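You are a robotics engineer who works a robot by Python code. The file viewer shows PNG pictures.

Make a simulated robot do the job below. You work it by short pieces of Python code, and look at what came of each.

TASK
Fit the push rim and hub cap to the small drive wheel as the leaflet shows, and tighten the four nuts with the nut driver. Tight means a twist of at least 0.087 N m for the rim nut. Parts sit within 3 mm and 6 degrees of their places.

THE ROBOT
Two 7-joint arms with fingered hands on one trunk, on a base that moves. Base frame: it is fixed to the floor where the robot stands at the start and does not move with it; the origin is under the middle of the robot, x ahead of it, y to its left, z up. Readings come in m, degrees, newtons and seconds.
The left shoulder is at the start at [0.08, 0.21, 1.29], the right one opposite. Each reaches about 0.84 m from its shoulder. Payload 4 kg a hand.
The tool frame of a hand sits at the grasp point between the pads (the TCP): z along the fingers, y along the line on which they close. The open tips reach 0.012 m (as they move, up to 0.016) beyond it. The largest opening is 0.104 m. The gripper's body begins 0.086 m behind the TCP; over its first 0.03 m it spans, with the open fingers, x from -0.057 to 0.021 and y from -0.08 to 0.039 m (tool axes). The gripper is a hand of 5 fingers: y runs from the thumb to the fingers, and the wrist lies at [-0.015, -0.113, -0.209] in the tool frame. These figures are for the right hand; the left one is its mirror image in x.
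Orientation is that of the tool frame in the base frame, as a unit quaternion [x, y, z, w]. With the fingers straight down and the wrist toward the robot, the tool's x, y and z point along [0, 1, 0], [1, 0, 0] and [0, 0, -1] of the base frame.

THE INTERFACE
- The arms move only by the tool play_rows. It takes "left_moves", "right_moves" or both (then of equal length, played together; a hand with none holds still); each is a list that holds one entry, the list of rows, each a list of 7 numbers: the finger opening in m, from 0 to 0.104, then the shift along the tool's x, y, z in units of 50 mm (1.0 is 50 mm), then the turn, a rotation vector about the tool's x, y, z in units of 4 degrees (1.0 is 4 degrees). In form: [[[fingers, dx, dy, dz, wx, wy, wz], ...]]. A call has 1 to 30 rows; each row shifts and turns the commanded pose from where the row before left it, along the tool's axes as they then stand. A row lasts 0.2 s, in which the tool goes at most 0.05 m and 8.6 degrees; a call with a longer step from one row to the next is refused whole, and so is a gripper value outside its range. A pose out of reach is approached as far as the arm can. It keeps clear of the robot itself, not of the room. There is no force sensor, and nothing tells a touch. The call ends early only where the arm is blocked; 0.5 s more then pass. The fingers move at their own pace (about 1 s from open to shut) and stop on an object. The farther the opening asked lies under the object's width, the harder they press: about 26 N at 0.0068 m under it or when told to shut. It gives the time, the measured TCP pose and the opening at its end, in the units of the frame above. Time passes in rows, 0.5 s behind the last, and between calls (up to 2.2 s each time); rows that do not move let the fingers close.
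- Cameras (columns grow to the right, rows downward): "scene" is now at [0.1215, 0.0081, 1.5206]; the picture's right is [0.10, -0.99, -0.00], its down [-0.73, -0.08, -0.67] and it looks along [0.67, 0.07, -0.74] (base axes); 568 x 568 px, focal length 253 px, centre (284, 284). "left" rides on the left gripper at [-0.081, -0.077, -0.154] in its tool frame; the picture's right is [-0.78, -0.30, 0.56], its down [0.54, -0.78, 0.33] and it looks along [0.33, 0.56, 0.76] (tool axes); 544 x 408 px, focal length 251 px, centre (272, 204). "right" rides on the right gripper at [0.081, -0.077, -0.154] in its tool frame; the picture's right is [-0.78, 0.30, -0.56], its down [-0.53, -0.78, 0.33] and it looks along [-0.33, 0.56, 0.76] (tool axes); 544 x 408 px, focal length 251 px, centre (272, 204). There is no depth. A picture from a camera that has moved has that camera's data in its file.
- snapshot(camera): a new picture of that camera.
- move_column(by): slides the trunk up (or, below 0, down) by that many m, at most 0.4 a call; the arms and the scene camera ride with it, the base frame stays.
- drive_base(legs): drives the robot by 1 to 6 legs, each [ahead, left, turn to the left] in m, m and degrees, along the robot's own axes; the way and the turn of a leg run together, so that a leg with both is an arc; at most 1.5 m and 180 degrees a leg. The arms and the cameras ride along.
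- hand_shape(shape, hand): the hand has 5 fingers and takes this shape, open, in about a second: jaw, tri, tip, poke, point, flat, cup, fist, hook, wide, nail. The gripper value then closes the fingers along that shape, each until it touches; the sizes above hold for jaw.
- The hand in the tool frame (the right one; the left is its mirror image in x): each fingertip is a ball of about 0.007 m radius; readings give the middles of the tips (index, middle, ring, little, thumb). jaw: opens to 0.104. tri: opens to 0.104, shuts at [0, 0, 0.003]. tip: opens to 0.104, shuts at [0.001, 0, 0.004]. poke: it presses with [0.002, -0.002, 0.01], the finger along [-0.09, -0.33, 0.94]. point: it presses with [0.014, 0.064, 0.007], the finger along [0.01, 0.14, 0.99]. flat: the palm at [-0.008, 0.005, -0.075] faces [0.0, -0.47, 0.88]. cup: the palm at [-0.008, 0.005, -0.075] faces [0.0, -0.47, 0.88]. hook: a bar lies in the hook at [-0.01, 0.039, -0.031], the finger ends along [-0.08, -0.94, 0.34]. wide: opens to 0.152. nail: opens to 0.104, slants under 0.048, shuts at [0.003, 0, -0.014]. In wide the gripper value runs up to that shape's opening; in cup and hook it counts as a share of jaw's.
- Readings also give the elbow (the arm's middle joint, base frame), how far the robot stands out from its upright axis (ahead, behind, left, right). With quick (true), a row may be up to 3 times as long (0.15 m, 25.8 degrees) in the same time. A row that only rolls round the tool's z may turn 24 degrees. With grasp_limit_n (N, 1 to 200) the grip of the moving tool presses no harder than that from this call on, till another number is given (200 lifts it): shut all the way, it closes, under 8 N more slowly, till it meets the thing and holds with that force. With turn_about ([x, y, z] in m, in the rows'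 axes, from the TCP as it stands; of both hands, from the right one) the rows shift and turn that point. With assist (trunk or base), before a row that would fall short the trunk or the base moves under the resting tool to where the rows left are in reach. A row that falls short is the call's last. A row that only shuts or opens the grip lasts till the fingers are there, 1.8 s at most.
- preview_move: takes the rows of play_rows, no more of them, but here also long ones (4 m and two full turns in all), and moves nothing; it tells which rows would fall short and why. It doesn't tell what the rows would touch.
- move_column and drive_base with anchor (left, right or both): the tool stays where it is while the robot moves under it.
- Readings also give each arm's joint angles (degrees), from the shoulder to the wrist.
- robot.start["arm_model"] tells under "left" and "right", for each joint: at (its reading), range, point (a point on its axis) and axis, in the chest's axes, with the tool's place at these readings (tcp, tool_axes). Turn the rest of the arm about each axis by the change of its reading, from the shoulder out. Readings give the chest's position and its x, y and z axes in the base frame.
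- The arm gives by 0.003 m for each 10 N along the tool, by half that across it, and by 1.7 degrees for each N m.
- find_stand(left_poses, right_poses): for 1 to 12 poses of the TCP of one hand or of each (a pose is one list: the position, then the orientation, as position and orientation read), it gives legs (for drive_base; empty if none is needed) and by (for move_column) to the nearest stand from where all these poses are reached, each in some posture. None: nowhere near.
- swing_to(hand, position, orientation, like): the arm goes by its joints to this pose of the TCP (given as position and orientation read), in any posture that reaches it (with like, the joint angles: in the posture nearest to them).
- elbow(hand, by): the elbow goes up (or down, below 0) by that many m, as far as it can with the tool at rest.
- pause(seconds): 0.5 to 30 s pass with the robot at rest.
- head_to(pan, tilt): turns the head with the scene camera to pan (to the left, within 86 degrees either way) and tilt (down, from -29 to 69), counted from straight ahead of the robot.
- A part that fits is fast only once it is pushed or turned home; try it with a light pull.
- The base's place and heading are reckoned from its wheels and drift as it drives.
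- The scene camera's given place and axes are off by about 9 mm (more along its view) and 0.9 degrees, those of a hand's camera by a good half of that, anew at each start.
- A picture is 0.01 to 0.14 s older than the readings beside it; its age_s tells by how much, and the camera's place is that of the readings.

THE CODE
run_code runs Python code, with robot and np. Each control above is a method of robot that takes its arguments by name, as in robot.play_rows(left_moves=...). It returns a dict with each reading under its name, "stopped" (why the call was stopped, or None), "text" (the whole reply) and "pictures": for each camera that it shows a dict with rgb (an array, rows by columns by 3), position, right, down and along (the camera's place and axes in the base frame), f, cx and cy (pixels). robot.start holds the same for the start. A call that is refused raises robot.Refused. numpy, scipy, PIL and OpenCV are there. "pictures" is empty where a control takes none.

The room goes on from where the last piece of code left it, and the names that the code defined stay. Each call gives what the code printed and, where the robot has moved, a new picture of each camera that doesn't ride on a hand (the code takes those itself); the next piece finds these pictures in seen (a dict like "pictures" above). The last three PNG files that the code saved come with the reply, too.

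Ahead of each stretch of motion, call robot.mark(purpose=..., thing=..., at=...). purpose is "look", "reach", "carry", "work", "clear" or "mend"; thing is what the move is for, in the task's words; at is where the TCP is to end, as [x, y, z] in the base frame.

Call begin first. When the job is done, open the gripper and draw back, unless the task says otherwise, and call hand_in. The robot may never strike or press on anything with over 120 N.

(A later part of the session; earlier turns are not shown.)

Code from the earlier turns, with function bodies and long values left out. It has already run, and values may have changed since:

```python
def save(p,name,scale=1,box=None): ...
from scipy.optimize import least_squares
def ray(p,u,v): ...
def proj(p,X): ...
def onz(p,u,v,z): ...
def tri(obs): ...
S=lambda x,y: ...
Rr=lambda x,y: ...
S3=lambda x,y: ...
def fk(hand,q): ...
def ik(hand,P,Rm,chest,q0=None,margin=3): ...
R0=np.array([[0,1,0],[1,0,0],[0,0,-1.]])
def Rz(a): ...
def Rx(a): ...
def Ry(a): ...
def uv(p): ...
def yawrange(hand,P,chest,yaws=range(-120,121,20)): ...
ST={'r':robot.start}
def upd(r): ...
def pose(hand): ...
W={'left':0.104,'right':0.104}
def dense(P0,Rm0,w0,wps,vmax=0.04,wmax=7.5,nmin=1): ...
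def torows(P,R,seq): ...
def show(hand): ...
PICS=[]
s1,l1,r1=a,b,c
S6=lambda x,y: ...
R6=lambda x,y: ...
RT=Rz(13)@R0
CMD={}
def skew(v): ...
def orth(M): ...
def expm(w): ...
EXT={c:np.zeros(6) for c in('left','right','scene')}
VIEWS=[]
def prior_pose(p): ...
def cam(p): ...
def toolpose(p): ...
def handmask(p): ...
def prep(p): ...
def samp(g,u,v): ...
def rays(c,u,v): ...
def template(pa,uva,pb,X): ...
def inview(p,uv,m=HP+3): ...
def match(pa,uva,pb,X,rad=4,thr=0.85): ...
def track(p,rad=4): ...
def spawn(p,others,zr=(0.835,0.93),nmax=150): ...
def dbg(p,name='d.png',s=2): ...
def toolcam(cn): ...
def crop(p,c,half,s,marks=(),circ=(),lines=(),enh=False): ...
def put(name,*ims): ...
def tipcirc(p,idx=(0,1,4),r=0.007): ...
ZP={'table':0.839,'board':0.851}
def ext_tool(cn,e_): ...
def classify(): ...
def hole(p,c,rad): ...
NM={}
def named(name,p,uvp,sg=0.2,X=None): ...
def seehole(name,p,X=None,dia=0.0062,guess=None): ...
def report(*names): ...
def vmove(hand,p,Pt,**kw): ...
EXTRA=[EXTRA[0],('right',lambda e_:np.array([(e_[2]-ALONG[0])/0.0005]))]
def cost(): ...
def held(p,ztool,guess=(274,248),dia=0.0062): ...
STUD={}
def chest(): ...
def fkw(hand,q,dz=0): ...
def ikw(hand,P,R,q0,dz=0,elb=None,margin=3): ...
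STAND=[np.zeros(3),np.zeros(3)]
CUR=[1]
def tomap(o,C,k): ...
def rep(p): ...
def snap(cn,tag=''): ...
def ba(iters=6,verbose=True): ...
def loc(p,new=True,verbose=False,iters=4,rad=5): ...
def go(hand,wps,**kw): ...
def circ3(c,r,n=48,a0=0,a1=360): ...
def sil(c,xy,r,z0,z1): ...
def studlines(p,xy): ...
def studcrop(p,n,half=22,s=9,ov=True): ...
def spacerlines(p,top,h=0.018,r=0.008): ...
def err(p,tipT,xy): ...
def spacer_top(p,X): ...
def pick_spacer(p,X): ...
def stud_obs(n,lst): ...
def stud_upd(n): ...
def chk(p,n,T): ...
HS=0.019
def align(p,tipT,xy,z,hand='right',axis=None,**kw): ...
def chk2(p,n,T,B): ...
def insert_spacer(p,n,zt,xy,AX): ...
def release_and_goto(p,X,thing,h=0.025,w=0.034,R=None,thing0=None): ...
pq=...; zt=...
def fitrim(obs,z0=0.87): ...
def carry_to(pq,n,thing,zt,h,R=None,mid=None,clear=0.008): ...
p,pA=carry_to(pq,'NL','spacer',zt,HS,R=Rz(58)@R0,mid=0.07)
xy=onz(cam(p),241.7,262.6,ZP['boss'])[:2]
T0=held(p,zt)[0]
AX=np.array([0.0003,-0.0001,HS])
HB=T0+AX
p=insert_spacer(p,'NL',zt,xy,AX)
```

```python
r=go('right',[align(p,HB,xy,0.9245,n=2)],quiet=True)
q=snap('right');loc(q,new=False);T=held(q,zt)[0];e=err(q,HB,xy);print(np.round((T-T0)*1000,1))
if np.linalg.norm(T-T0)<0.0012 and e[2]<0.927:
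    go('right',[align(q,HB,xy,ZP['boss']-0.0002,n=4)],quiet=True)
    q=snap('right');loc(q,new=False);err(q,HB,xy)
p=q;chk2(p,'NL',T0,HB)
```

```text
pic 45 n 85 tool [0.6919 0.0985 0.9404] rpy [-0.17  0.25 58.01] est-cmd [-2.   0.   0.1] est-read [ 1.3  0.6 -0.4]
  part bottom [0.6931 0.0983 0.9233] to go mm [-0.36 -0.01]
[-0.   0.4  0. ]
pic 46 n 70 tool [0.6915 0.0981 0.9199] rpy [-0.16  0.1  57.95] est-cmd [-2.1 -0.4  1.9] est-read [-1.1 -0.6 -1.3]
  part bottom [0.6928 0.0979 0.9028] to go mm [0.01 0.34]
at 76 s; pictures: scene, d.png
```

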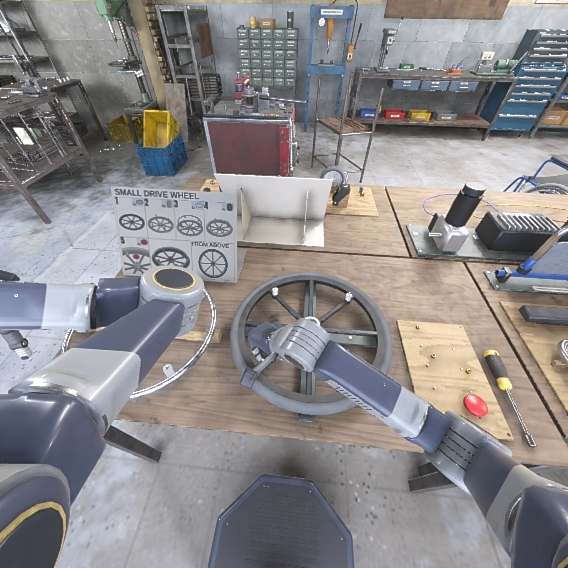

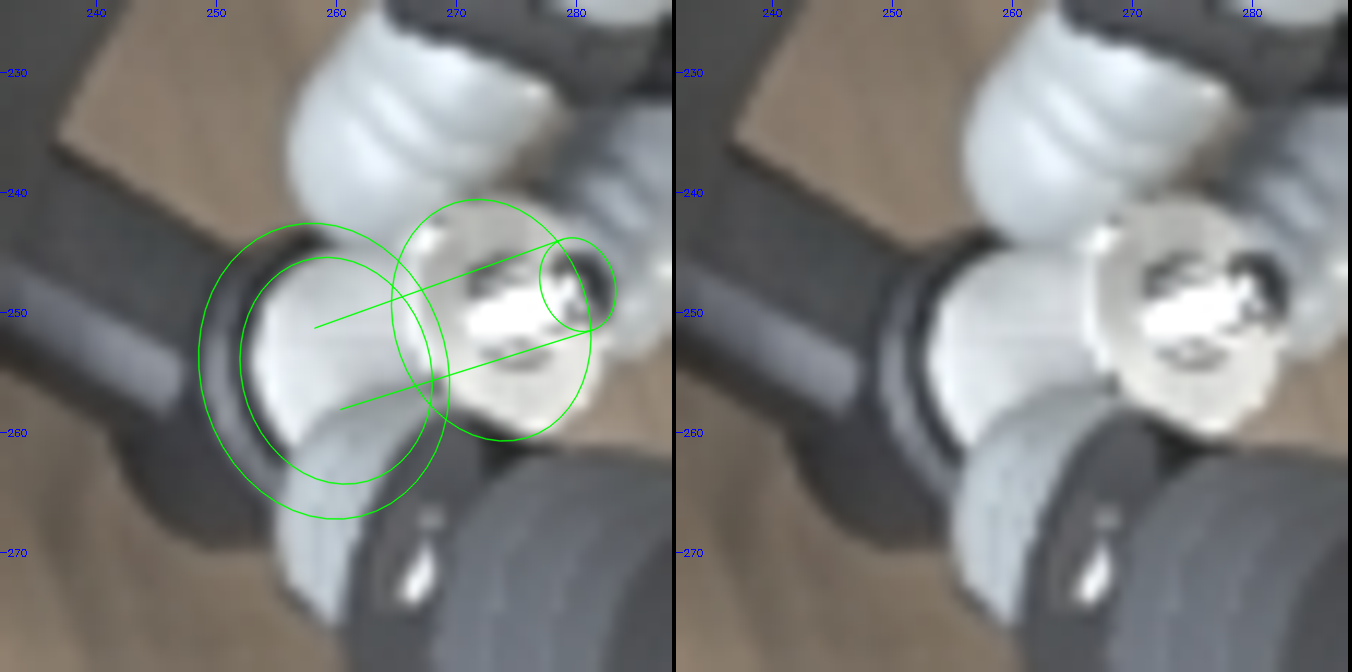

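```python
p41,p42=PICS[41],PICS[42]
put('d.png',crop(p42,(180,70),(150,70),4));put('e.png',crop(p41,(180,70),(150,70),4))
put('f.png',crop(p42,(134,52),16,10),crop(p42,(288,80),16,10),crop(p41,proj(cam(p41),[0.6914+0.1625*np.cos(np.radians(-121.4)),0.4802+0.1625*np.sin(np.radians(-121.4)),0.88]),16,10),crop(p41,proj(cam(p41),[0.6914+0.1625*np.cos(np.radians(-31.4)),0.4802+0.1625*np.sin(np.radians(-31.4)),0.88]),16,10))
```

```text
at 76 s; pictures: d.png, e.png, f.png
```

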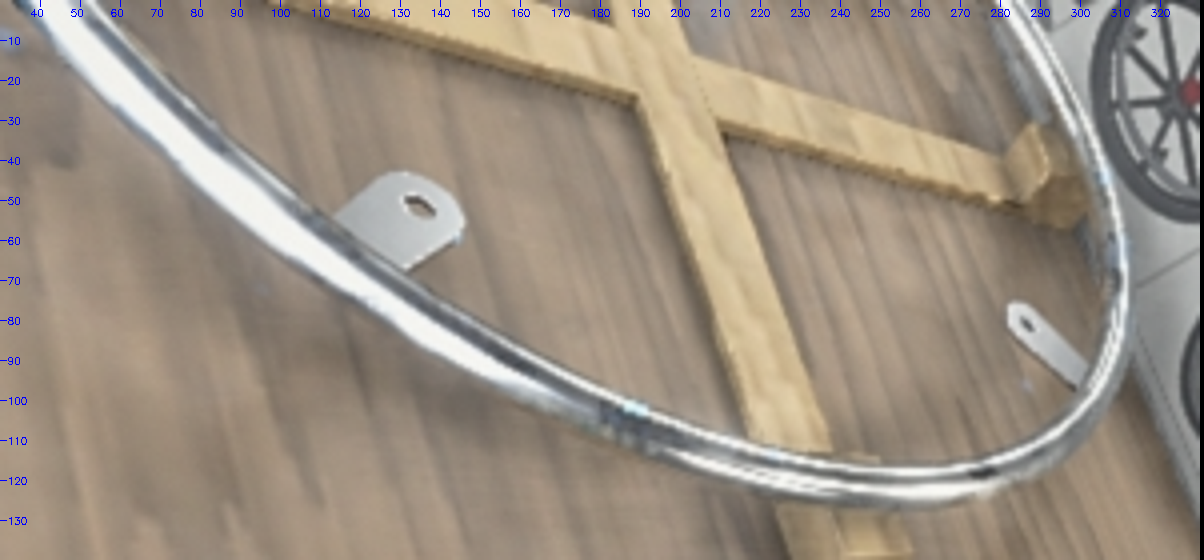

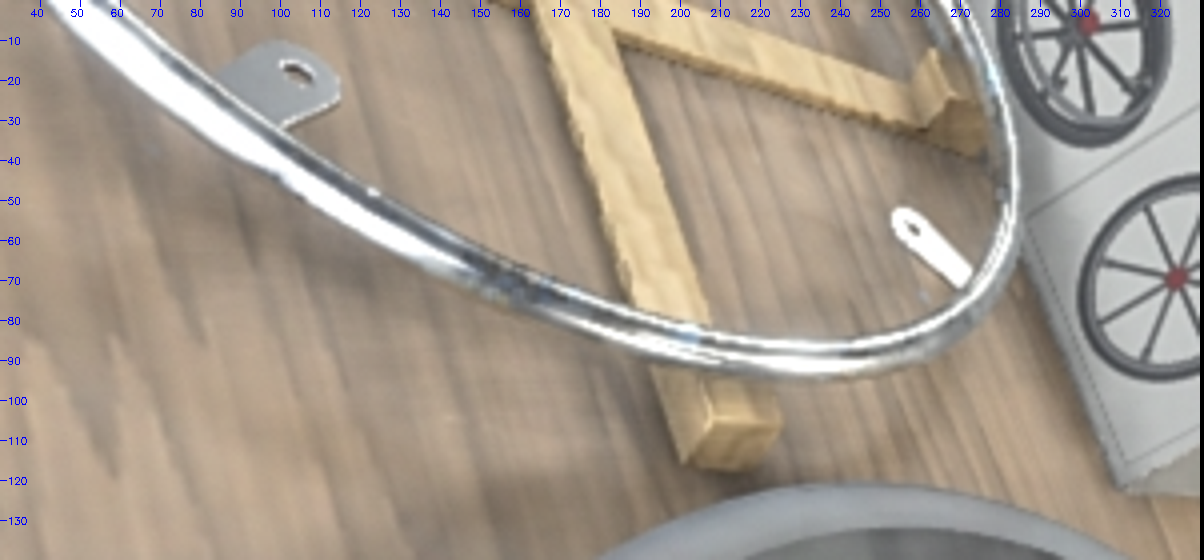

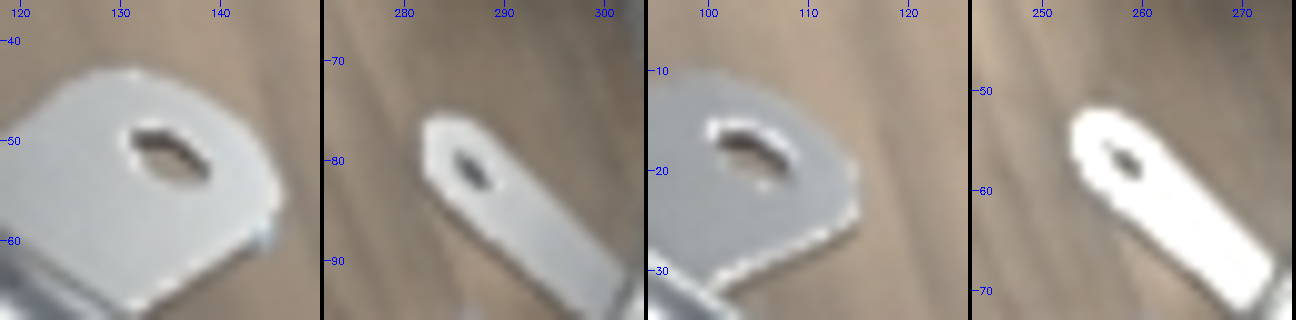

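```python
c41,c42=cam(p41),cam(p42)
x,res=fitrim([(c42,3,(134.8,51.8)),(c42,0,(286.7,81.1)),(c41,3,(104.3,18.3)),(c41,0,(258.4,57.1)),(cam(s1),3,(151.4,398.6))]);print(x,np.degrees(x[3]),res)
RIM=x.copy()
obs=[(c42,[(30+a/4,b/4) for a,b in[(110,55),(220,170),(400,300),(600,408),(800,473),(940,487),(1060,440),(1118,320),(1100,180),(1040,50)]]),
     (c41,[(30+a/4,b/4) for a,b in[(130,42),(280,153),(480,270),(680,343),(830,360),(950,325),(1005,220),(985,80)]]),
     (cam(s1),[(40+a/6,300+b/6) for a,b in[(420,797),(700,668),(880,510),(985,280),(985,170),(100,245),(25,370)]])]
def ringres(y):
    C=circ3(y[:3],y[3],1441);out=[]
    for c,pts in obs:
        u=proj(c,C)
        for q in pts:
            d=np.linalg.norm(u-q,axis=1);i=min(d.argmin(),len(u)-2);t=u[i+1]-u[i];t/=np.linalg.norm(t);out.append(t[0]*(q[1]-u[i][1])-t[1]*(q[0]-u[i][0]))
    return out
s=least_squares(ringres,[RIM[0],RIM[1],RIM[2]+.005,0.21],diff_step=1e-3);print(s.x,np.round(s.fun,1))
s=least_squares(lambda y:ringres([RIM[0],RIM[1],y[0],y[1]]),[RIM[2]+.005,0.21],diff_step=1e-3);print(s.x,np.round(s.fun,1));RING=s.x
print('tube dia',10.5*((np.array([RIM[0]+0.05,RIM[1]-0.2,0.885])-c42['position'])@c42['along'])/250.9)
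print('hole',onz(c42,130.5,49.8,RIM[2])-onz(c42,139.2,54,RIM[2]))
print(uv([RIM[0],RIM[1],0]),uv(np.r_[ST['r']['robot x, y, heading'][:2],0]))
```

```text
[ 0.6863  0.4733  0.8836 -0.5485] -31.427006479869988 [-0.1  -0.26  0.01 -0.14  0.09  0.19 -0.01  0.15  0.19  0.05]
[0.6861 0.4729 0.8913 0.2009] [-0.6  1.  -0.3 -0.7 -0.6  0.9  0.4 -0.3  0.2  0.3 -0.4 -0.8 -0.1  0.3  0.4  0.5 -1.2 -0.8  0.5 -0.   1.2  0.1 -0.5  0.7  0. ]
[0.891 0.201] [-0.5  1.1 -0.2 -0.7 -0.6  0.9  0.4 -0.3  0.2  0.3 -0.3 -0.8 -0.1  0.2  0.4  0.4 -1.2 -0.7  0.5  0.   1.3  0.1 -0.6  0.7  0. ]
tube dia 0.01386383223075649
hole [-0.0084  0.0016  0.    ]
[0.7751 0.3068 0.    ] [ 0.2837 -0.1442  0.    ]
at 76 s; pictures: none, as the robot has not moved
```

```python
def go2(wps,preview=False,quiet=False,**kw):
    """wps: list of dict(left=dict(P,R,w), right=..., n or v)"""
    cur={h:(CMD[h][0],CMD[h][1],W[h]) for h in('left','right')};L={'left':[],'right':[]}
    for wp in wps:
        n=wp.get('n') or max(len(dense(*cur[h],[dict(wp.get(h,{}),v=wp.get('v',0.04))])) for h in cur)
        for h in cur:
            s=dense(*cur[h],[dict(wp.get(h,{}),n=n)]);L[h]+=s;cur[h]=s[-1]
    rows={h:torows(*CMD[h],L[h]) for h in L}
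    if preview:
        r=robot.preview_move(left_moves=[rows['left']],right_moves=[rows['right']]);print(len(rows['left']),r['text']);return r
    for i in range(0,len(rows['left']),30):
        r=upd(robot.play_rows(left_moves=[rows['left'][i:i+30]],right_moves=[rows['right'][i:i+30]],**kw))
        if r.get('stopped'): break
    for h in L: W[h]=cur[h][2];CMD[h]=cur[h][:2]
    bad=[l for l in r['text'].split('\n') if 'out of reach' in l or 'short' in l or 'blocked' in l]
    if bad or r.get('stopped'):
        print('!!',bad)
        for h in L: CMD[h]=tomap(*pose(h),CUR[0])
    if not quiet:
        for h in L: show(h)
    return r
YG=13+70;RG=Rz(YG)@R0;dG=RG[:,1]
GL=np.r_[RIM[:2],0]+dG*RING[1];GR=np.r_[RIM[:2],0]-dG*RING[1];SH=Rz(13)@np.array([0,0.22,0])
print(GL,GR)
CMD['left']=tomap(*pose('left'),CUR[0])
PR=CMD['right'][0]
wps=[dict(right=dict(P=PR+[0,0,0.04],w=0.04),n=2),dict(right=dict(P=GR-SH+[0,0,0.99],R=RG,w=0.045),left=dict(P=GL-SH+[0,0,0.99],R=RG,w=0.045))]
go2(wps,preview=True)
WC=np.r_[np.mean(list(STUD.values()),0),0]
for nm,cen,sh in(('pick',np.r_[RIM[:2],0],SH),('place',WC,0*SH)):
    for z in(0.89,0.99):
        for h,sg in(('left',1),('right',-1)):
            q,e=ikw(h,cen+sg*dG*RING[1]-sh+[0,0,z],RG,[0,45,0,80,0,-80,0] if h=='left' else [30,35,-60,100,30,-80,0]);print(nm,z,h,np.round(q),round(e,1),fk(h,q)[2][3])
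```

```text
[0.7108 0.6728 0.    ] [0.6618 0.2737 0.    ]
9 every row is in reach
left fingertips at the last pose, as now bent (base frame): [[0.773, 0.514, 0.989], [0.756, 0.517, 0.988], [0.739, 0.52, 0.992], [0.724, 0.519, 1.011], [0.752, 0.399, 0.99]]
right fingertips at the last pose, as now bent (base frame): [[0.701, 0.07, 0.987], [0.72, 0.07, 0.987], [0.735, 0.053, 1.056], [0.745, 0.051, 1.062], [0.709, 0.048, 0.988]]
pick 0.89 left [ 10.  34.   6.  64. -34. -76.  55.] 0.0 [ 0.2262  0.2357 -0.2594]
pick 0.89 right [ 24.  29. -67.  89.  43. -66. -27.] 0.0 [ 0.1969 -0.2836 -0.2648]
pick 0.99 left [ 10.  41.   6.  74. -33. -90.  47.] 0.0 [ 0.2556  0.2397 -0.2396]
pick 0.99 right [ 20.  39. -61.  98.  48. -79. -16.] 0.0 [ 0.2435 -0.2876 -0.237 ]
place 0.89 left [-20.  44.   3.  48. -39. -90.  86.] 0.0 [ 0.2593  0.1441 -0.2291]
place 0.89 right [ 58.  31. -58.  82.  61. -85. -68.] 0.0 [ 0.1408 -0.342  -0.2615]
place 0.99 left [ -23.   50.   10.   59.  -45. -101.   74.] 0.0 [ 0.2739  0.1228 -0.2089]
place 0.99 right [ 57.  42. -57.  92.  70. -93. -54.] 0.0 [ 0.1684 -0.3804 -0.229 ]
at 76 s; pictures: scene
```

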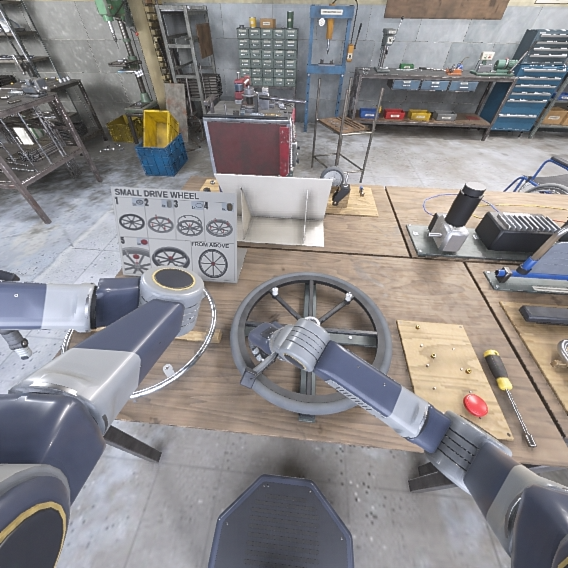

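```python
robot.mark(purpose='clear',thing='spacer',at=list(PR+[0,0,0.04]))
go('right',[dict(w=0.034,n=1)],quiet=True)
robot.mark(purpose='reach',thing='push rim',at=list(GR+[0,0,0.892]))
r=upd(robot.hand_shape(shape='tri',hand='left'))
go2(wps)
pr_=snap('right');loc(pr_);pl_=snap('left');ps_=snap('scene');loc(ps_,new=False)
save(pr_,'r.png',2);save(pl_,'l.png',2);print(ST['r']['left_elbow'],ST['r']['right_elbow'])
```

```text
left t 82.0 P [0.759  0.4575 0.9905] rpy [-0.01  0.23 82.78] w 0.0452 q [-22.7, 62.8, 74.0, 75.6, -74.2, -63.1, 25.2]
right t 82.0 P [0.7102 0.0592 0.9918] rpy [ 0.01 -0.23 82.89] w 0.0438 q [23.4, 44.4, -68.7, 99.4, 51.8, -75.0, -11.5]
pic 47 n 107 tool [0.7089 0.0588 0.9912] rpy [-0.07 -0.1  82.8 ] est-cmd [-2.4 -0.6  1.2] est-read [-0.1  0.2 -0.6]
[0.5935, 0.0804, 1.157] [0.6333, -0.3218, 1.076]
at 82 s; pictures: scene, r.png, l.png
```

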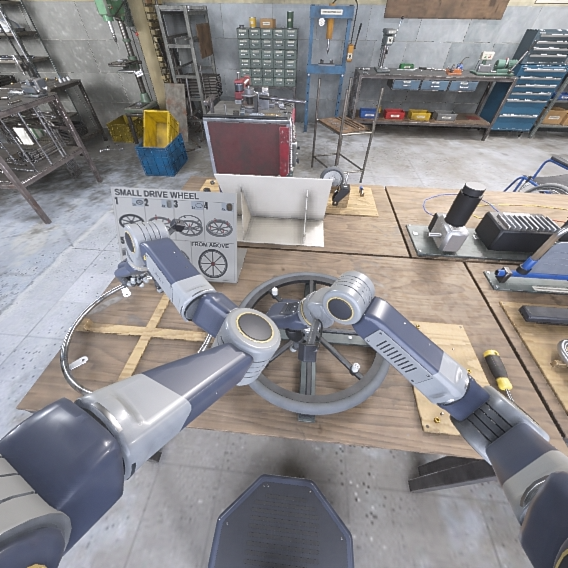

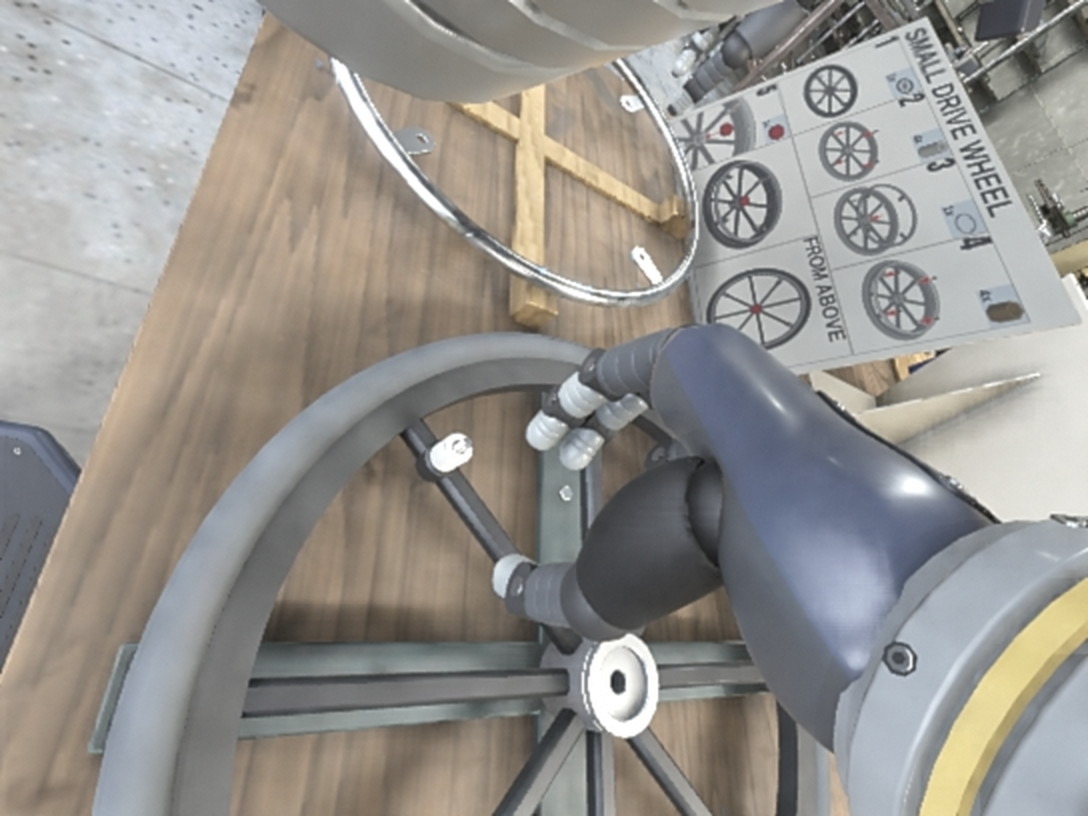

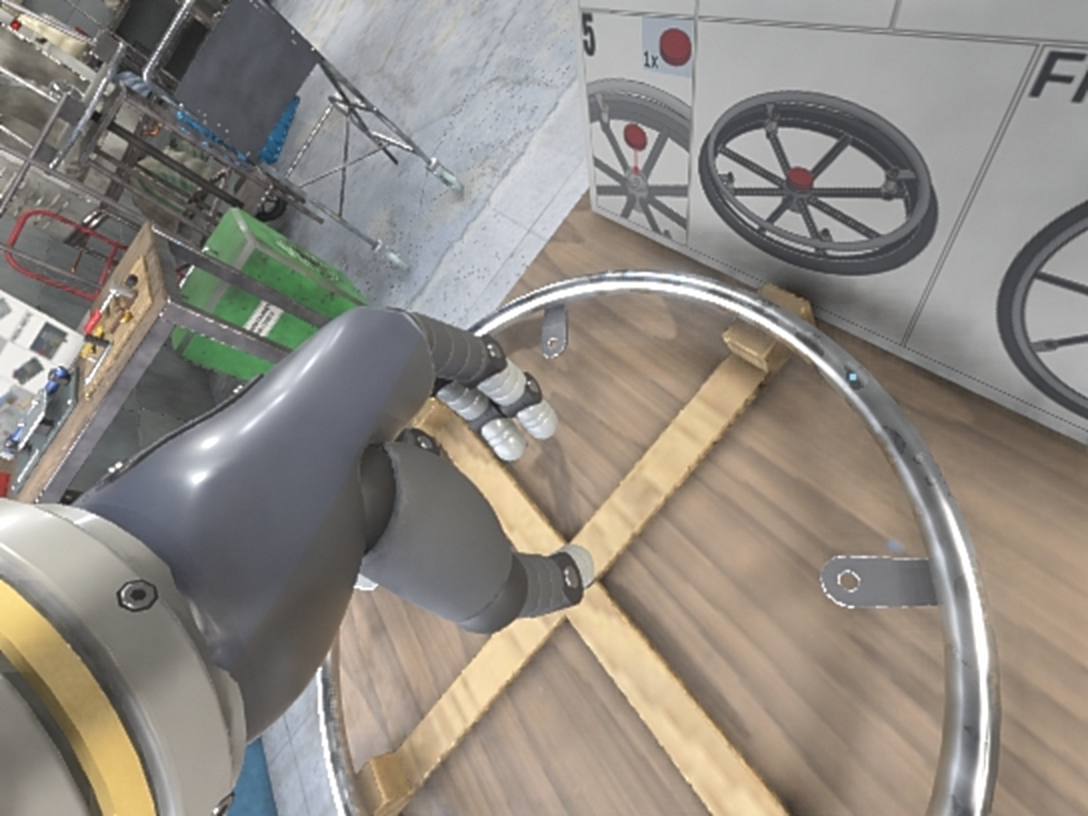

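```python
r=upd(robot.elbow(hand='left',by=-0.12));print(r['left_elbow'],r['left_joint angles'],r['left_position'],r['text'].split('\n')[-6:])
print(fk('left',r['left_joint angles'])[2][3])
```

```text
[0.5189, 0.1787, 1.0618] [0.6, 41.8, 22.0, 75.4, -41.4, -86.7, 40.8] [0.7592, 0.4572, 0.9905] ['trunk travel left (down, up): [-0.673, 0.167]', 'robot x, y, heading: [0.3089, -0.0767, 13.1]', 'stands out: [0.6, 0.27, 0.487, 0.379]', 'chest position: [0.3106, -0.0783, 1.299]', 'chest axes: [[0.9736, 0.2284, -0.0028], [-0.2284, 0.9736, -0.0004], [0.0026, 0.001, 1.0]]', 'head pan, tilt: [6.0, 47.4]']
[ 0.2634  0.2052 -0.2353]
at 84 s; pictures: scene
```

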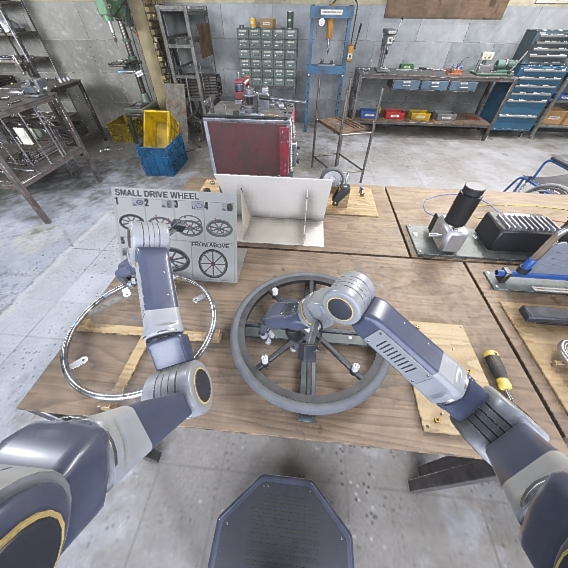

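```python
def tabX(k,x=None):
    x=RIM if x is None else x;a=x[3]+k*np.pi/2;return np.array([x[0]+0.1625*np.cos(a),x[1]+0.1625*np.sin(a),x[2]])
EXT['left'][2]=-0.009
pl2=snap('left');pr2=snap('right');ps2=snap('scene');loc(pr2,new=False);loc(ps2,new=False)
prep(pl2);pl2['est']=prior_pose(pl2);l1['est']=prior_pose(l1)
def tabcrops(q,ks,half=12,s=12,x=None): return [crop(q,proj(cam(q),tabX(k,x)),half,s,marks=[proj(cam(q),tabX(k,x))]) for k in ks]
put('d.png',*tabcrops(pl2,(0,1)),*tabcrops(pr2,(0,1,3)))
put('e.png',*tabcrops(ps2,(0,1,2),8,18))
put('f.png',crop(pl2,(270,255),(45,55),7,circ=tipcirc(pl2)),crop(pr2,(275,255),(45,55),7,circ=tipcirc(pr2)))
```

```text
pic 51 n 172 tool [0.709  0.059  0.9912] rpy [-0.05 -0.08 82.81] est-cmd [-2.2 -0.3  1.2] est-read [-0.   0.3 -0.5]
at 84 s; pictures: d.png, e.png, f.png
```

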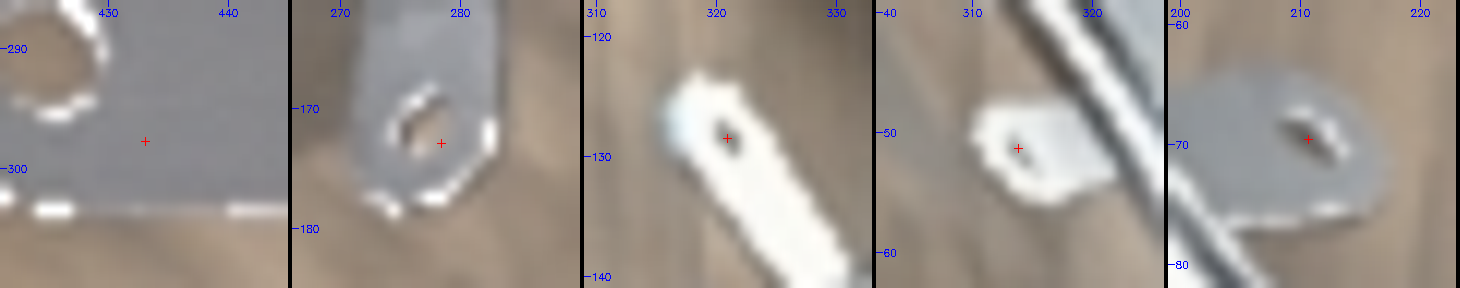

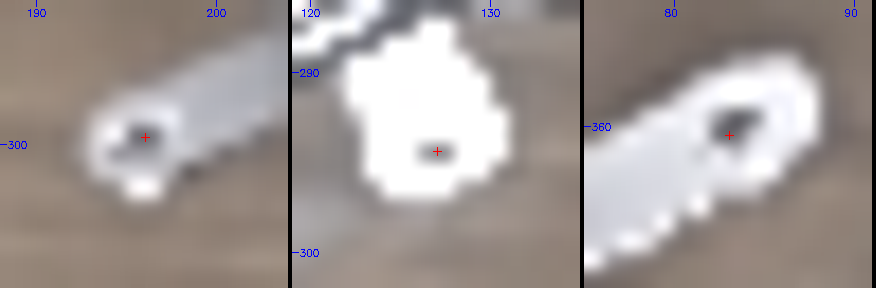

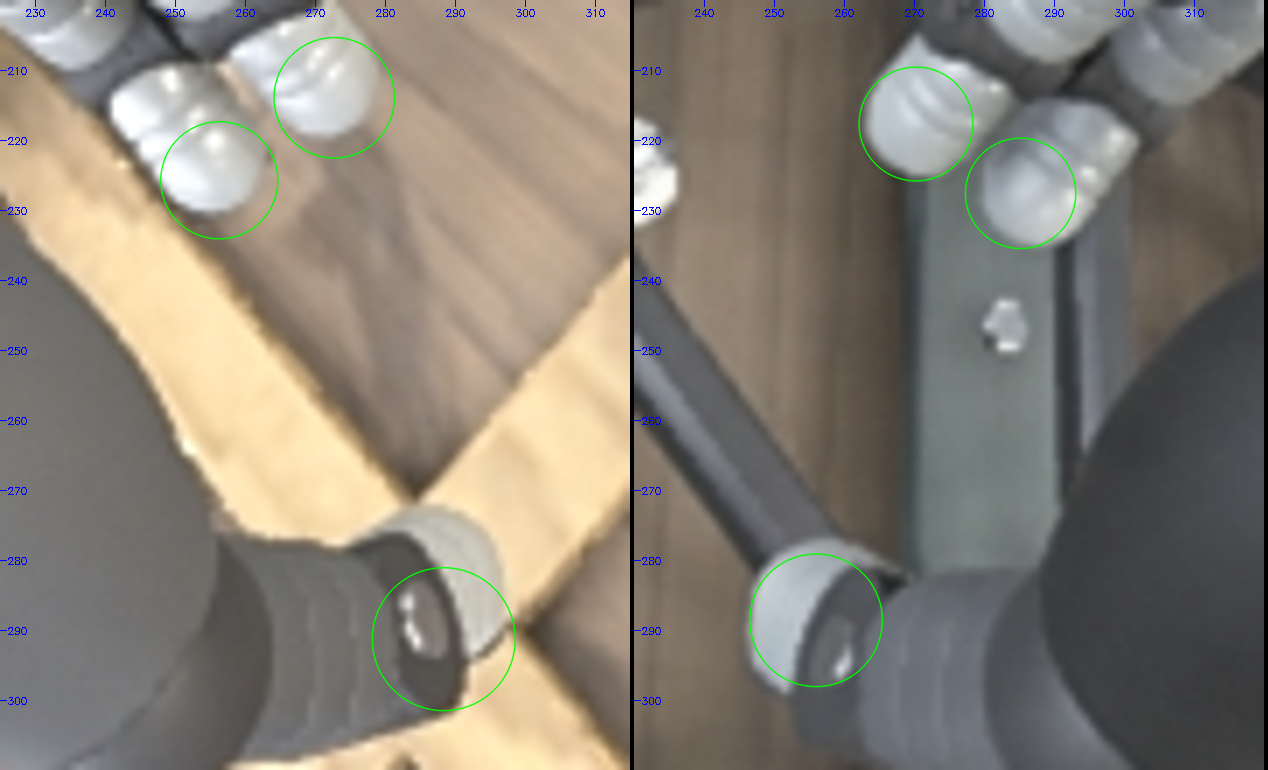

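```python
tcR=toolcam('right')
LP=[onz(tcR,*u,z)*[-1,1,1] for u,z in [((271,217.3),.004),((286.6,227.6),.004),((256.5,287.6),.003)]]
LU=np.array([(271.2,212.2),(255.3,222.6),(286.8,282.5)])
EXTRA=EXTRA[:2]+[('left',lambda e_:((proj(ext_tool('left',e_),np.array(LP))-LU)/0.7).ravel())]
ZP['tab']=RIM[2]
def tab_obs(lst,sg=0.3):
    for q,k,u in lst: named('tab%d'%k,q,u,sg,tabX(k));NM['tab%d'%k]['pl']='tab'
tab_obs([(p42,3,(134.8,51.8)),(p42,0,(286.7,81.1)),(p41,3,(104.3,18.3)),(p41,0,(258.4,57.1)),(s1,3,(151.4,398.6)),(pr2,0,(320.9,128.5)),(pr2,1,(314,51.7)),(pr2,3,(210.7,69.6)),(ps2,0,(195.8,299.8)),(ps2,1,(127,294.4)),(ps2,2,(83.3,360.3)),
 (l1,0,(483.5,138.0)),(l1,1,(320.8,166.8)),(l1,2,(312.3,299.4)),(l1,3,(515,329.3)),(pl2,0,(424.2,290.3)),(pl2,1,(276.9,171.5))])
VIEWS+= [l1,pl2]
EXT['left']=np.array([0,0.004,-0.011,0,0,0.])
for q in(l1,pl2): q['est']=prior_pose(q)
ba(8);report('tab0','tab1','tab2','tab3')
print(track(l1,3),track(pl2,3));print(spawn(pl2,[l1,p41,p42,ps2],zr=(0.848,0.895)),spawn(l1,[pl2,p41,p42,ps2],zr=(0.848,0.895)));classify();ba(6);report('tab0','tab1','tab2','tab3');dbg(pl2)
```

```text
pts 1085 obs 7620 median px 0.231 out 50 {'table': 0.852, 'board': 0.8619, 'boss': 0.9014, 'tip': 0.9318, 'tab': 0.8837} stand [-0.0013 -0.0008 -0.0016]
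left [-0.6  1.1 -9.3] [-0.17  0.19  0.25] sd [0.8 0.9 1.1] [0.22 0.21 0.18]
right [  0.4  -1.9 -13. ] [ 0.34  0.18 -0.43] sd [0.5 0.4 0.4] [0.03 0.03 0.04]
scene [-2.2  2.9 12.6] [ 0.16  0.61 -0.01] sd [0.7 0.8 0.7] [0.07 0.08 0.07]
tab0 [0.8246 0.3886 0.8838] {42: [-0.04, -0.05], 41: [-0.05, 0.21], 51: [-0.07, -0.08], 52: [0.13, -0.1], 3: [-0.08, -0.01], 50: [0.03, 0.01]}
tab1 [0.7714 0.6124 0.8836] {51: [-0.08, -0.22], 52: [0.03, -0.07], 3: [0.01, -0.07], 50: [0.06, 0.04]}
tab2 [0.5484 0.5582 0.8837] {52: [-0.07, -0.06], 3: [0.04, 0.01]}
tab3 [0.6016 0.3351 0.8836] {42: [-0.03, -0.28], 41: [0.18, 0.22], 2: [0.1, 0.15], 51: [0.03, -0.07], 3: [0.0, 0.05]}
10 4
54 65
pts 1204 obs 7928 median px 0.232 out 70 {'table': 0.8522, 'board': 0.8621, 'boss': 0.9015, 'tip': 0.932, 'tab': 0.8839} stand [-0.0011 -0.0009 -0.0019]
left [-0.9  1.8 -9.2] [-0.    0.27  0.15] sd [0.5 0.5 0.9] [0.12 0.12 0.11]
right [  0.6  -2.  -13. ] [ 0.32  0.17 -0.43] sd [0.5 0.4 0.4] [0.03 0.03 0.04]
scene [-2.   2.5 12.6] [ 0.15  0.6  -0.  ] sd [0.7 0.8 0.7] [0.07 0.08 0.07]
tab0 [0.825  0.3882 0.8841] {42: [0.03, -0.05], 41: [-0.02, 0.19], 51: [-0.04, -0.08], 52: [0.19, -0.09], 3: [-0.03, 0.19], 50: [0.03, -0.07]}
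tab1 [0.7718 0.6119 0.8839] {51: [-0.06, -0.29], 52: [0.09, -0.05], 3: [-0.03, -0.05], 50: [0.08, 0.04]}
tab2 [0.5491 0.5577 0.8839] {52: [0.12, -0.06], 3: [-0.08, 0.07]}
tab3 [0.602  0.335  0.8838] {42: [-0.06, -0.33], 41: [0.13, 0.16], 2: [0.12, 0.14], 51: [0.02, -0.09], 3: [0.04, 0.0]}
at 84 s; pictures: d.png
```

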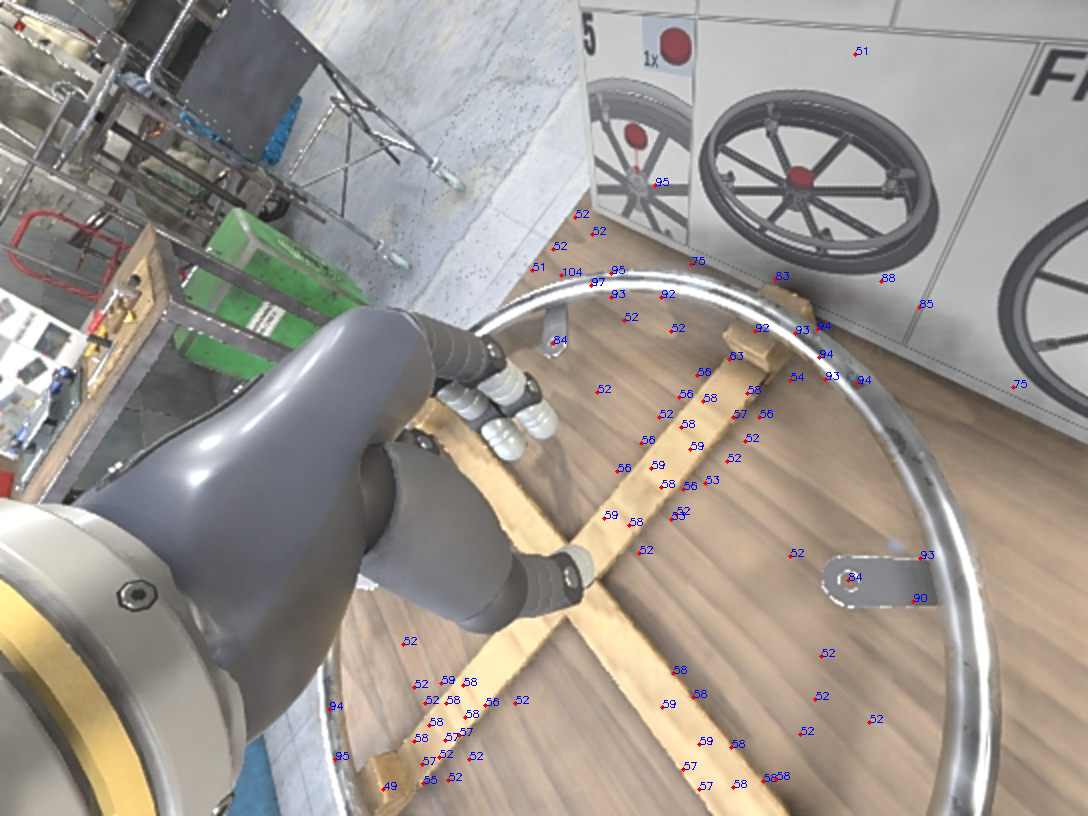

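```python
def drive(legs,**kw):
    old={h:pose(h) for h in CMD};x0=ST['r']['robot x, y, heading']
    r=upd(robot.drive_base(legs=legs,**kw));x1=r['robot x, y, heading'];print(x1,r['stopped'])
    STAND.append(STAND[CUR[0]].copy());CUR[0]=len(STAND)-1
    Q=Rz(x1[2]-x0[2])
    for h in CMD:
        if kw.get('anchor') in(h,'both'): continue
        CMD[h]=(Q@(CMD[h][0]-np.r_[x0[:2],0])+np.r_[x1[:2],0],Q@CMD[h][1])
    return r
r=drive([[0,0.22,0]])
pr3=snap('right');pl3=snap('left');ps3=snap('scene');loc(ps3,new=False,rad=6);loc(pr3,rad=8);loc(pl3,rad=8,verbose=True)
def ringlines(q,x=None):
    x=RIM if x is None else x;c=cam(q);C=circ3([x[0],x[1],x[2]+0.0073],RING[1],181);ok=(C-c['position'])@c['along']>0.05
    return [proj(c,C[ok])]
put('d.png',crop(pr3,(272,204),(272,204),2,lines=ringlines(pr3),marks=[proj(cam(pr3),tabX(k)) for k in range(4)]))
put('e.png',crop(pl3,(272,204),(272,204),2,lines=ringlines(pl3),marks=[proj(cam(pl3),tabX(k)) for k in range(2)]))
```

```text
[0.2603, 0.1284, 13.1] None
pic 53 n 65 tool [0.6602 0.2702 0.9913] rpy [-0.08 -0.11 82.73] est-cmd [-2.4  5.7  1.3] est-read [-0.3  0.1 -0.4]
pts 1264 obs 8292 median px 0.238 out 16 {'table': 0.8521, 'board': 0.862, 'boss': 0.9013, 'tip': 0.9319, 'tab': 0.8846} stand [-0.0002  0.0018 -0.0025]
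left [-1.   1.6 -9.8] [-0.06  0.31  0.25] sd [0.5 0.5 0.8] [0.1  0.11 0.09]
right [  0.5  -2.  -13. ] [ 0.35  0.17 -0.42] sd [0.5 0.4 0.4] [0.03 0.03 0.04]
scene [-2.2  2.8 12.7] [0.17 0.61 0.  ] sd [0.7 0.7 0.7] [0.07 0.07 0.07]
pic 54 n 4 tool [0.7119 0.6685 0.9927] rpy [-0.03  0.23 82.76] est-cmd [0.2 5.  2.7] est-read [ 0.  -1.   2.3]
at 86 s; pictures: scene, d.png, e.png
```

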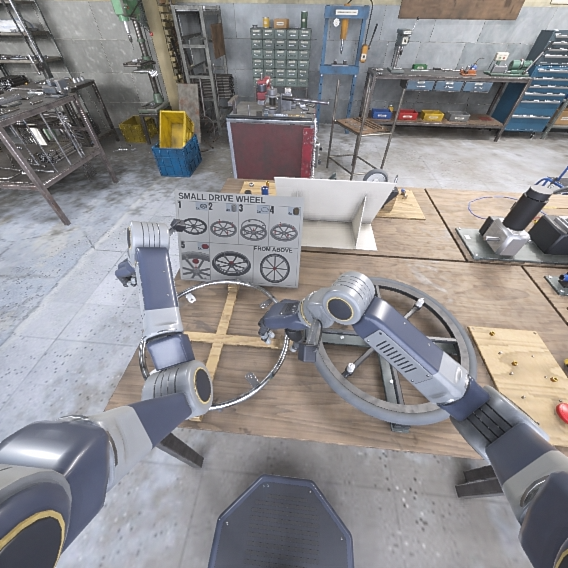

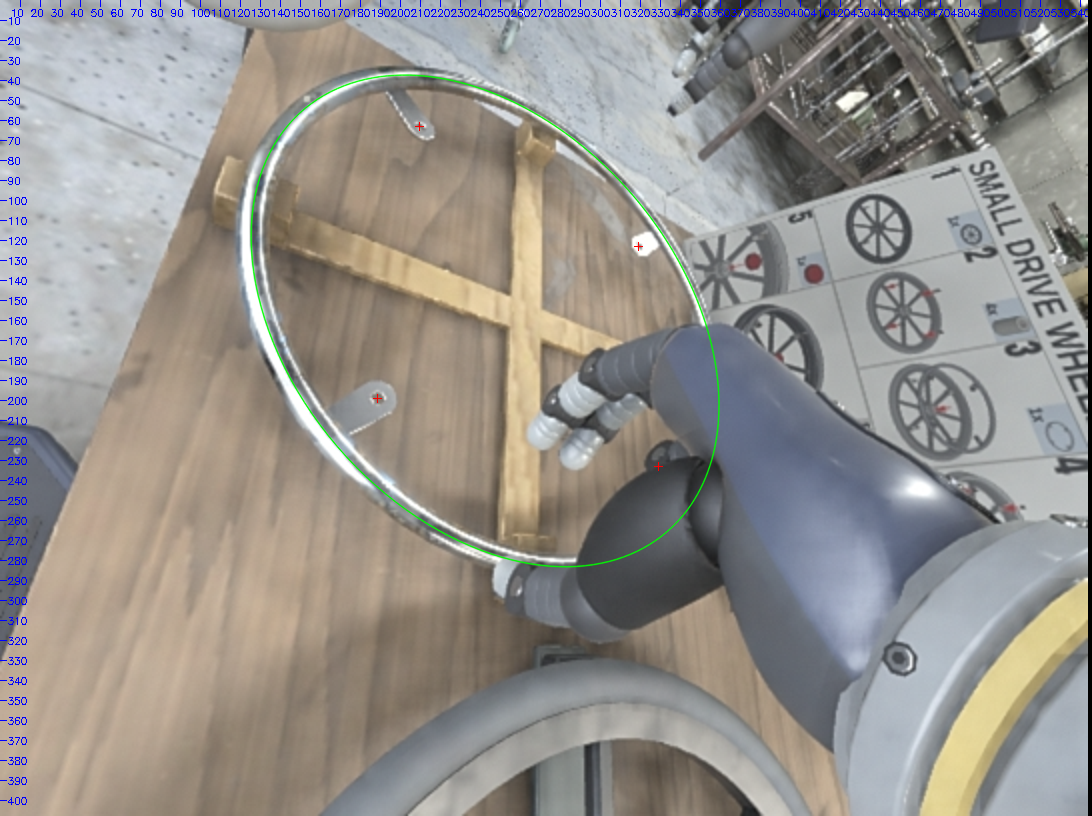

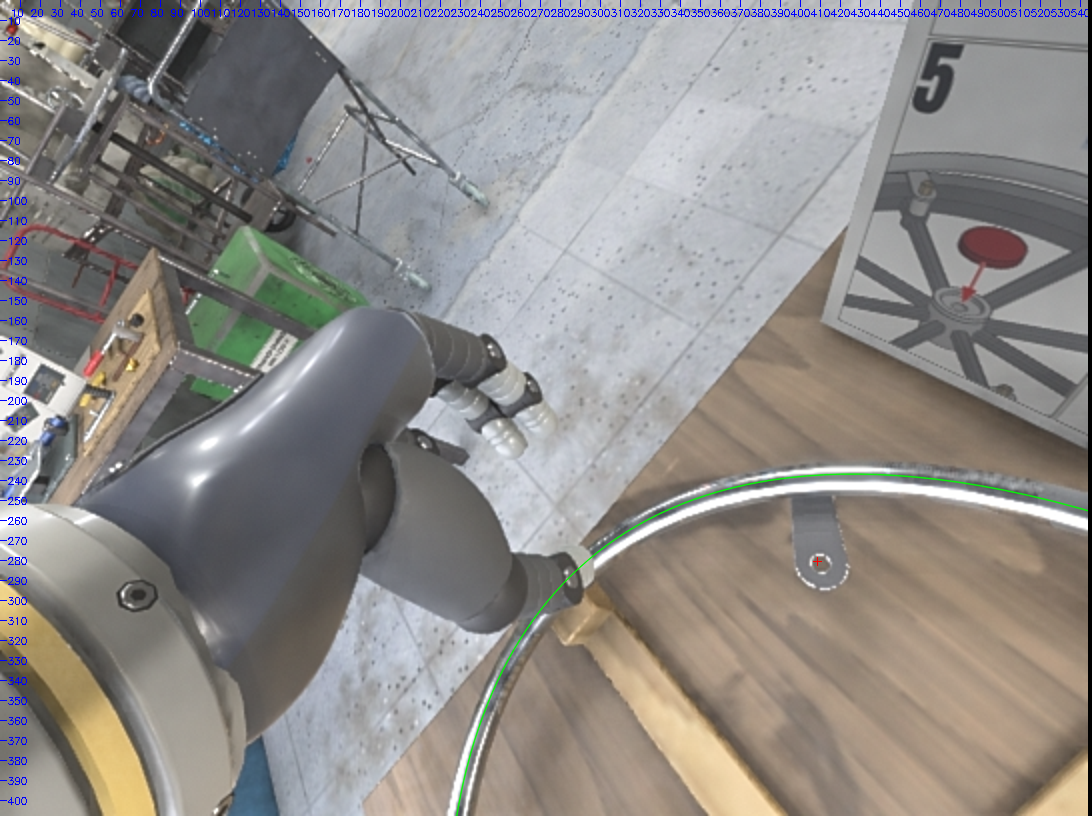

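```python
put('f.png',*tabcrops(pr3,(3,2)),*tabcrops(pl3,(1,)))
tab_obs([(pr3,3,(189.0,199.2)),(pl3,1,(410.4,281.8))]);ba(verbose=False)
def rimfit():
    T=np.array([NM['tab%d'%k]['X'] for k in range(4)]);c=T.mean(0);a=np.mean([(np.arctan2(T[k,1]-c[1],T[k,0]-c[0])-k*np.pi/2+np.pi)%(2*np.pi)-np.pi for k in range(4)]);return np.r_[c,a]
RIM=rimfit();print(RIM,np.degrees(RIM[3]))
GL=np.r_[RIM[:2],0]+dG*RING[1];GR=np.r_[RIM[:2],0]-dG*RING[1]
def vm(p,Pt,Rt=None,**kw):
    P,R=toolpose(p);d=dict(P=CMD[p['cam']][0]+np.array(Pt)-P,**kw)
    if Rt is not None: d['R']=Rt@R.T@CMD[p['cam']][1]
    return d
r=go2([dict(left=vm(pl3,GL+[0,0,0.922],RG,w=0.04),right=vm(pr3,GR+[0,0,0.922],RG,w=0.04),v=0.025)])
pr4=snap('right');pl4=snap('left');loc(pr4);loc(pl4,verbose=True)
put('d.png',crop(pr4,(250,220),(110,100),3,lines=ringlines(pr4),marks=[proj(cam(pr4),tabX(3))]),crop(pl4,(350,260),(110,100),3,lines=ringlines(pl4),marks=[proj(cam(pl4),tabX(1))]))
put('e.png',*tabcrops(pr4,(3,2)),*tabcrops(pl4,(1,)))
```

```text
[ 0.6866  0.4723  0.8848 -0.5515] -31.596968895655156
left t 87.8 P [0.71   0.6677 0.9219] rpy [-0.01  0.11 82.78] w 0.0406 q [1.0, 36.4, 22.8, 69.4, -40.3, -77.3, 46.7]
right t 87.8 P [0.6631 0.269  0.9211] rpy [ 0.01 -0.11 82.78] w 0.0398 q [25.9, 36.6, -73.1, 92.5, 47.2, -66.6, -19.0]
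pic 56 n 86 tool [0.6637 0.271  0.9222] rpy [ 0.   -0.14 82.68] est-cmd [-0.7  4.   1.5] est-read [ 0.2 -0.2  1.1]
pts 1440 obs 8813 median px 0.236 out 30 {'table': 0.8522, 'board': 0.8621, 'boss': 0.9014, 'tip': 0.9319, 'tab': 0.885} stand [-0.0001  0.0019 -0.0027]
left [-0.8  1.2 -9.9] [-0.14  0.28  0.31] sd [0.5 0.4 0.7] [0.09 0.1  0.08]
right [  0.3  -2.1 -13.1] [ 0.36  0.17 -0.42] sd [0.4 0.4 0.4] [0.03 0.03 0.03]
scene [-2.3  2.9 12.7] [ 0.17  0.6  -0.01] sd [0.7 0.7 0.6] [0.07 0.07 0.07]
pic 57 n 31 tool [0.7111 0.6704 0.9231] rpy [ 0.02  0.16 82.69] est-cmd [0.1 3.6 3.7] est-read [-0.6  0.5  1.2]
at 88 s; pictures: scene, f.png, d.png, e.png
```

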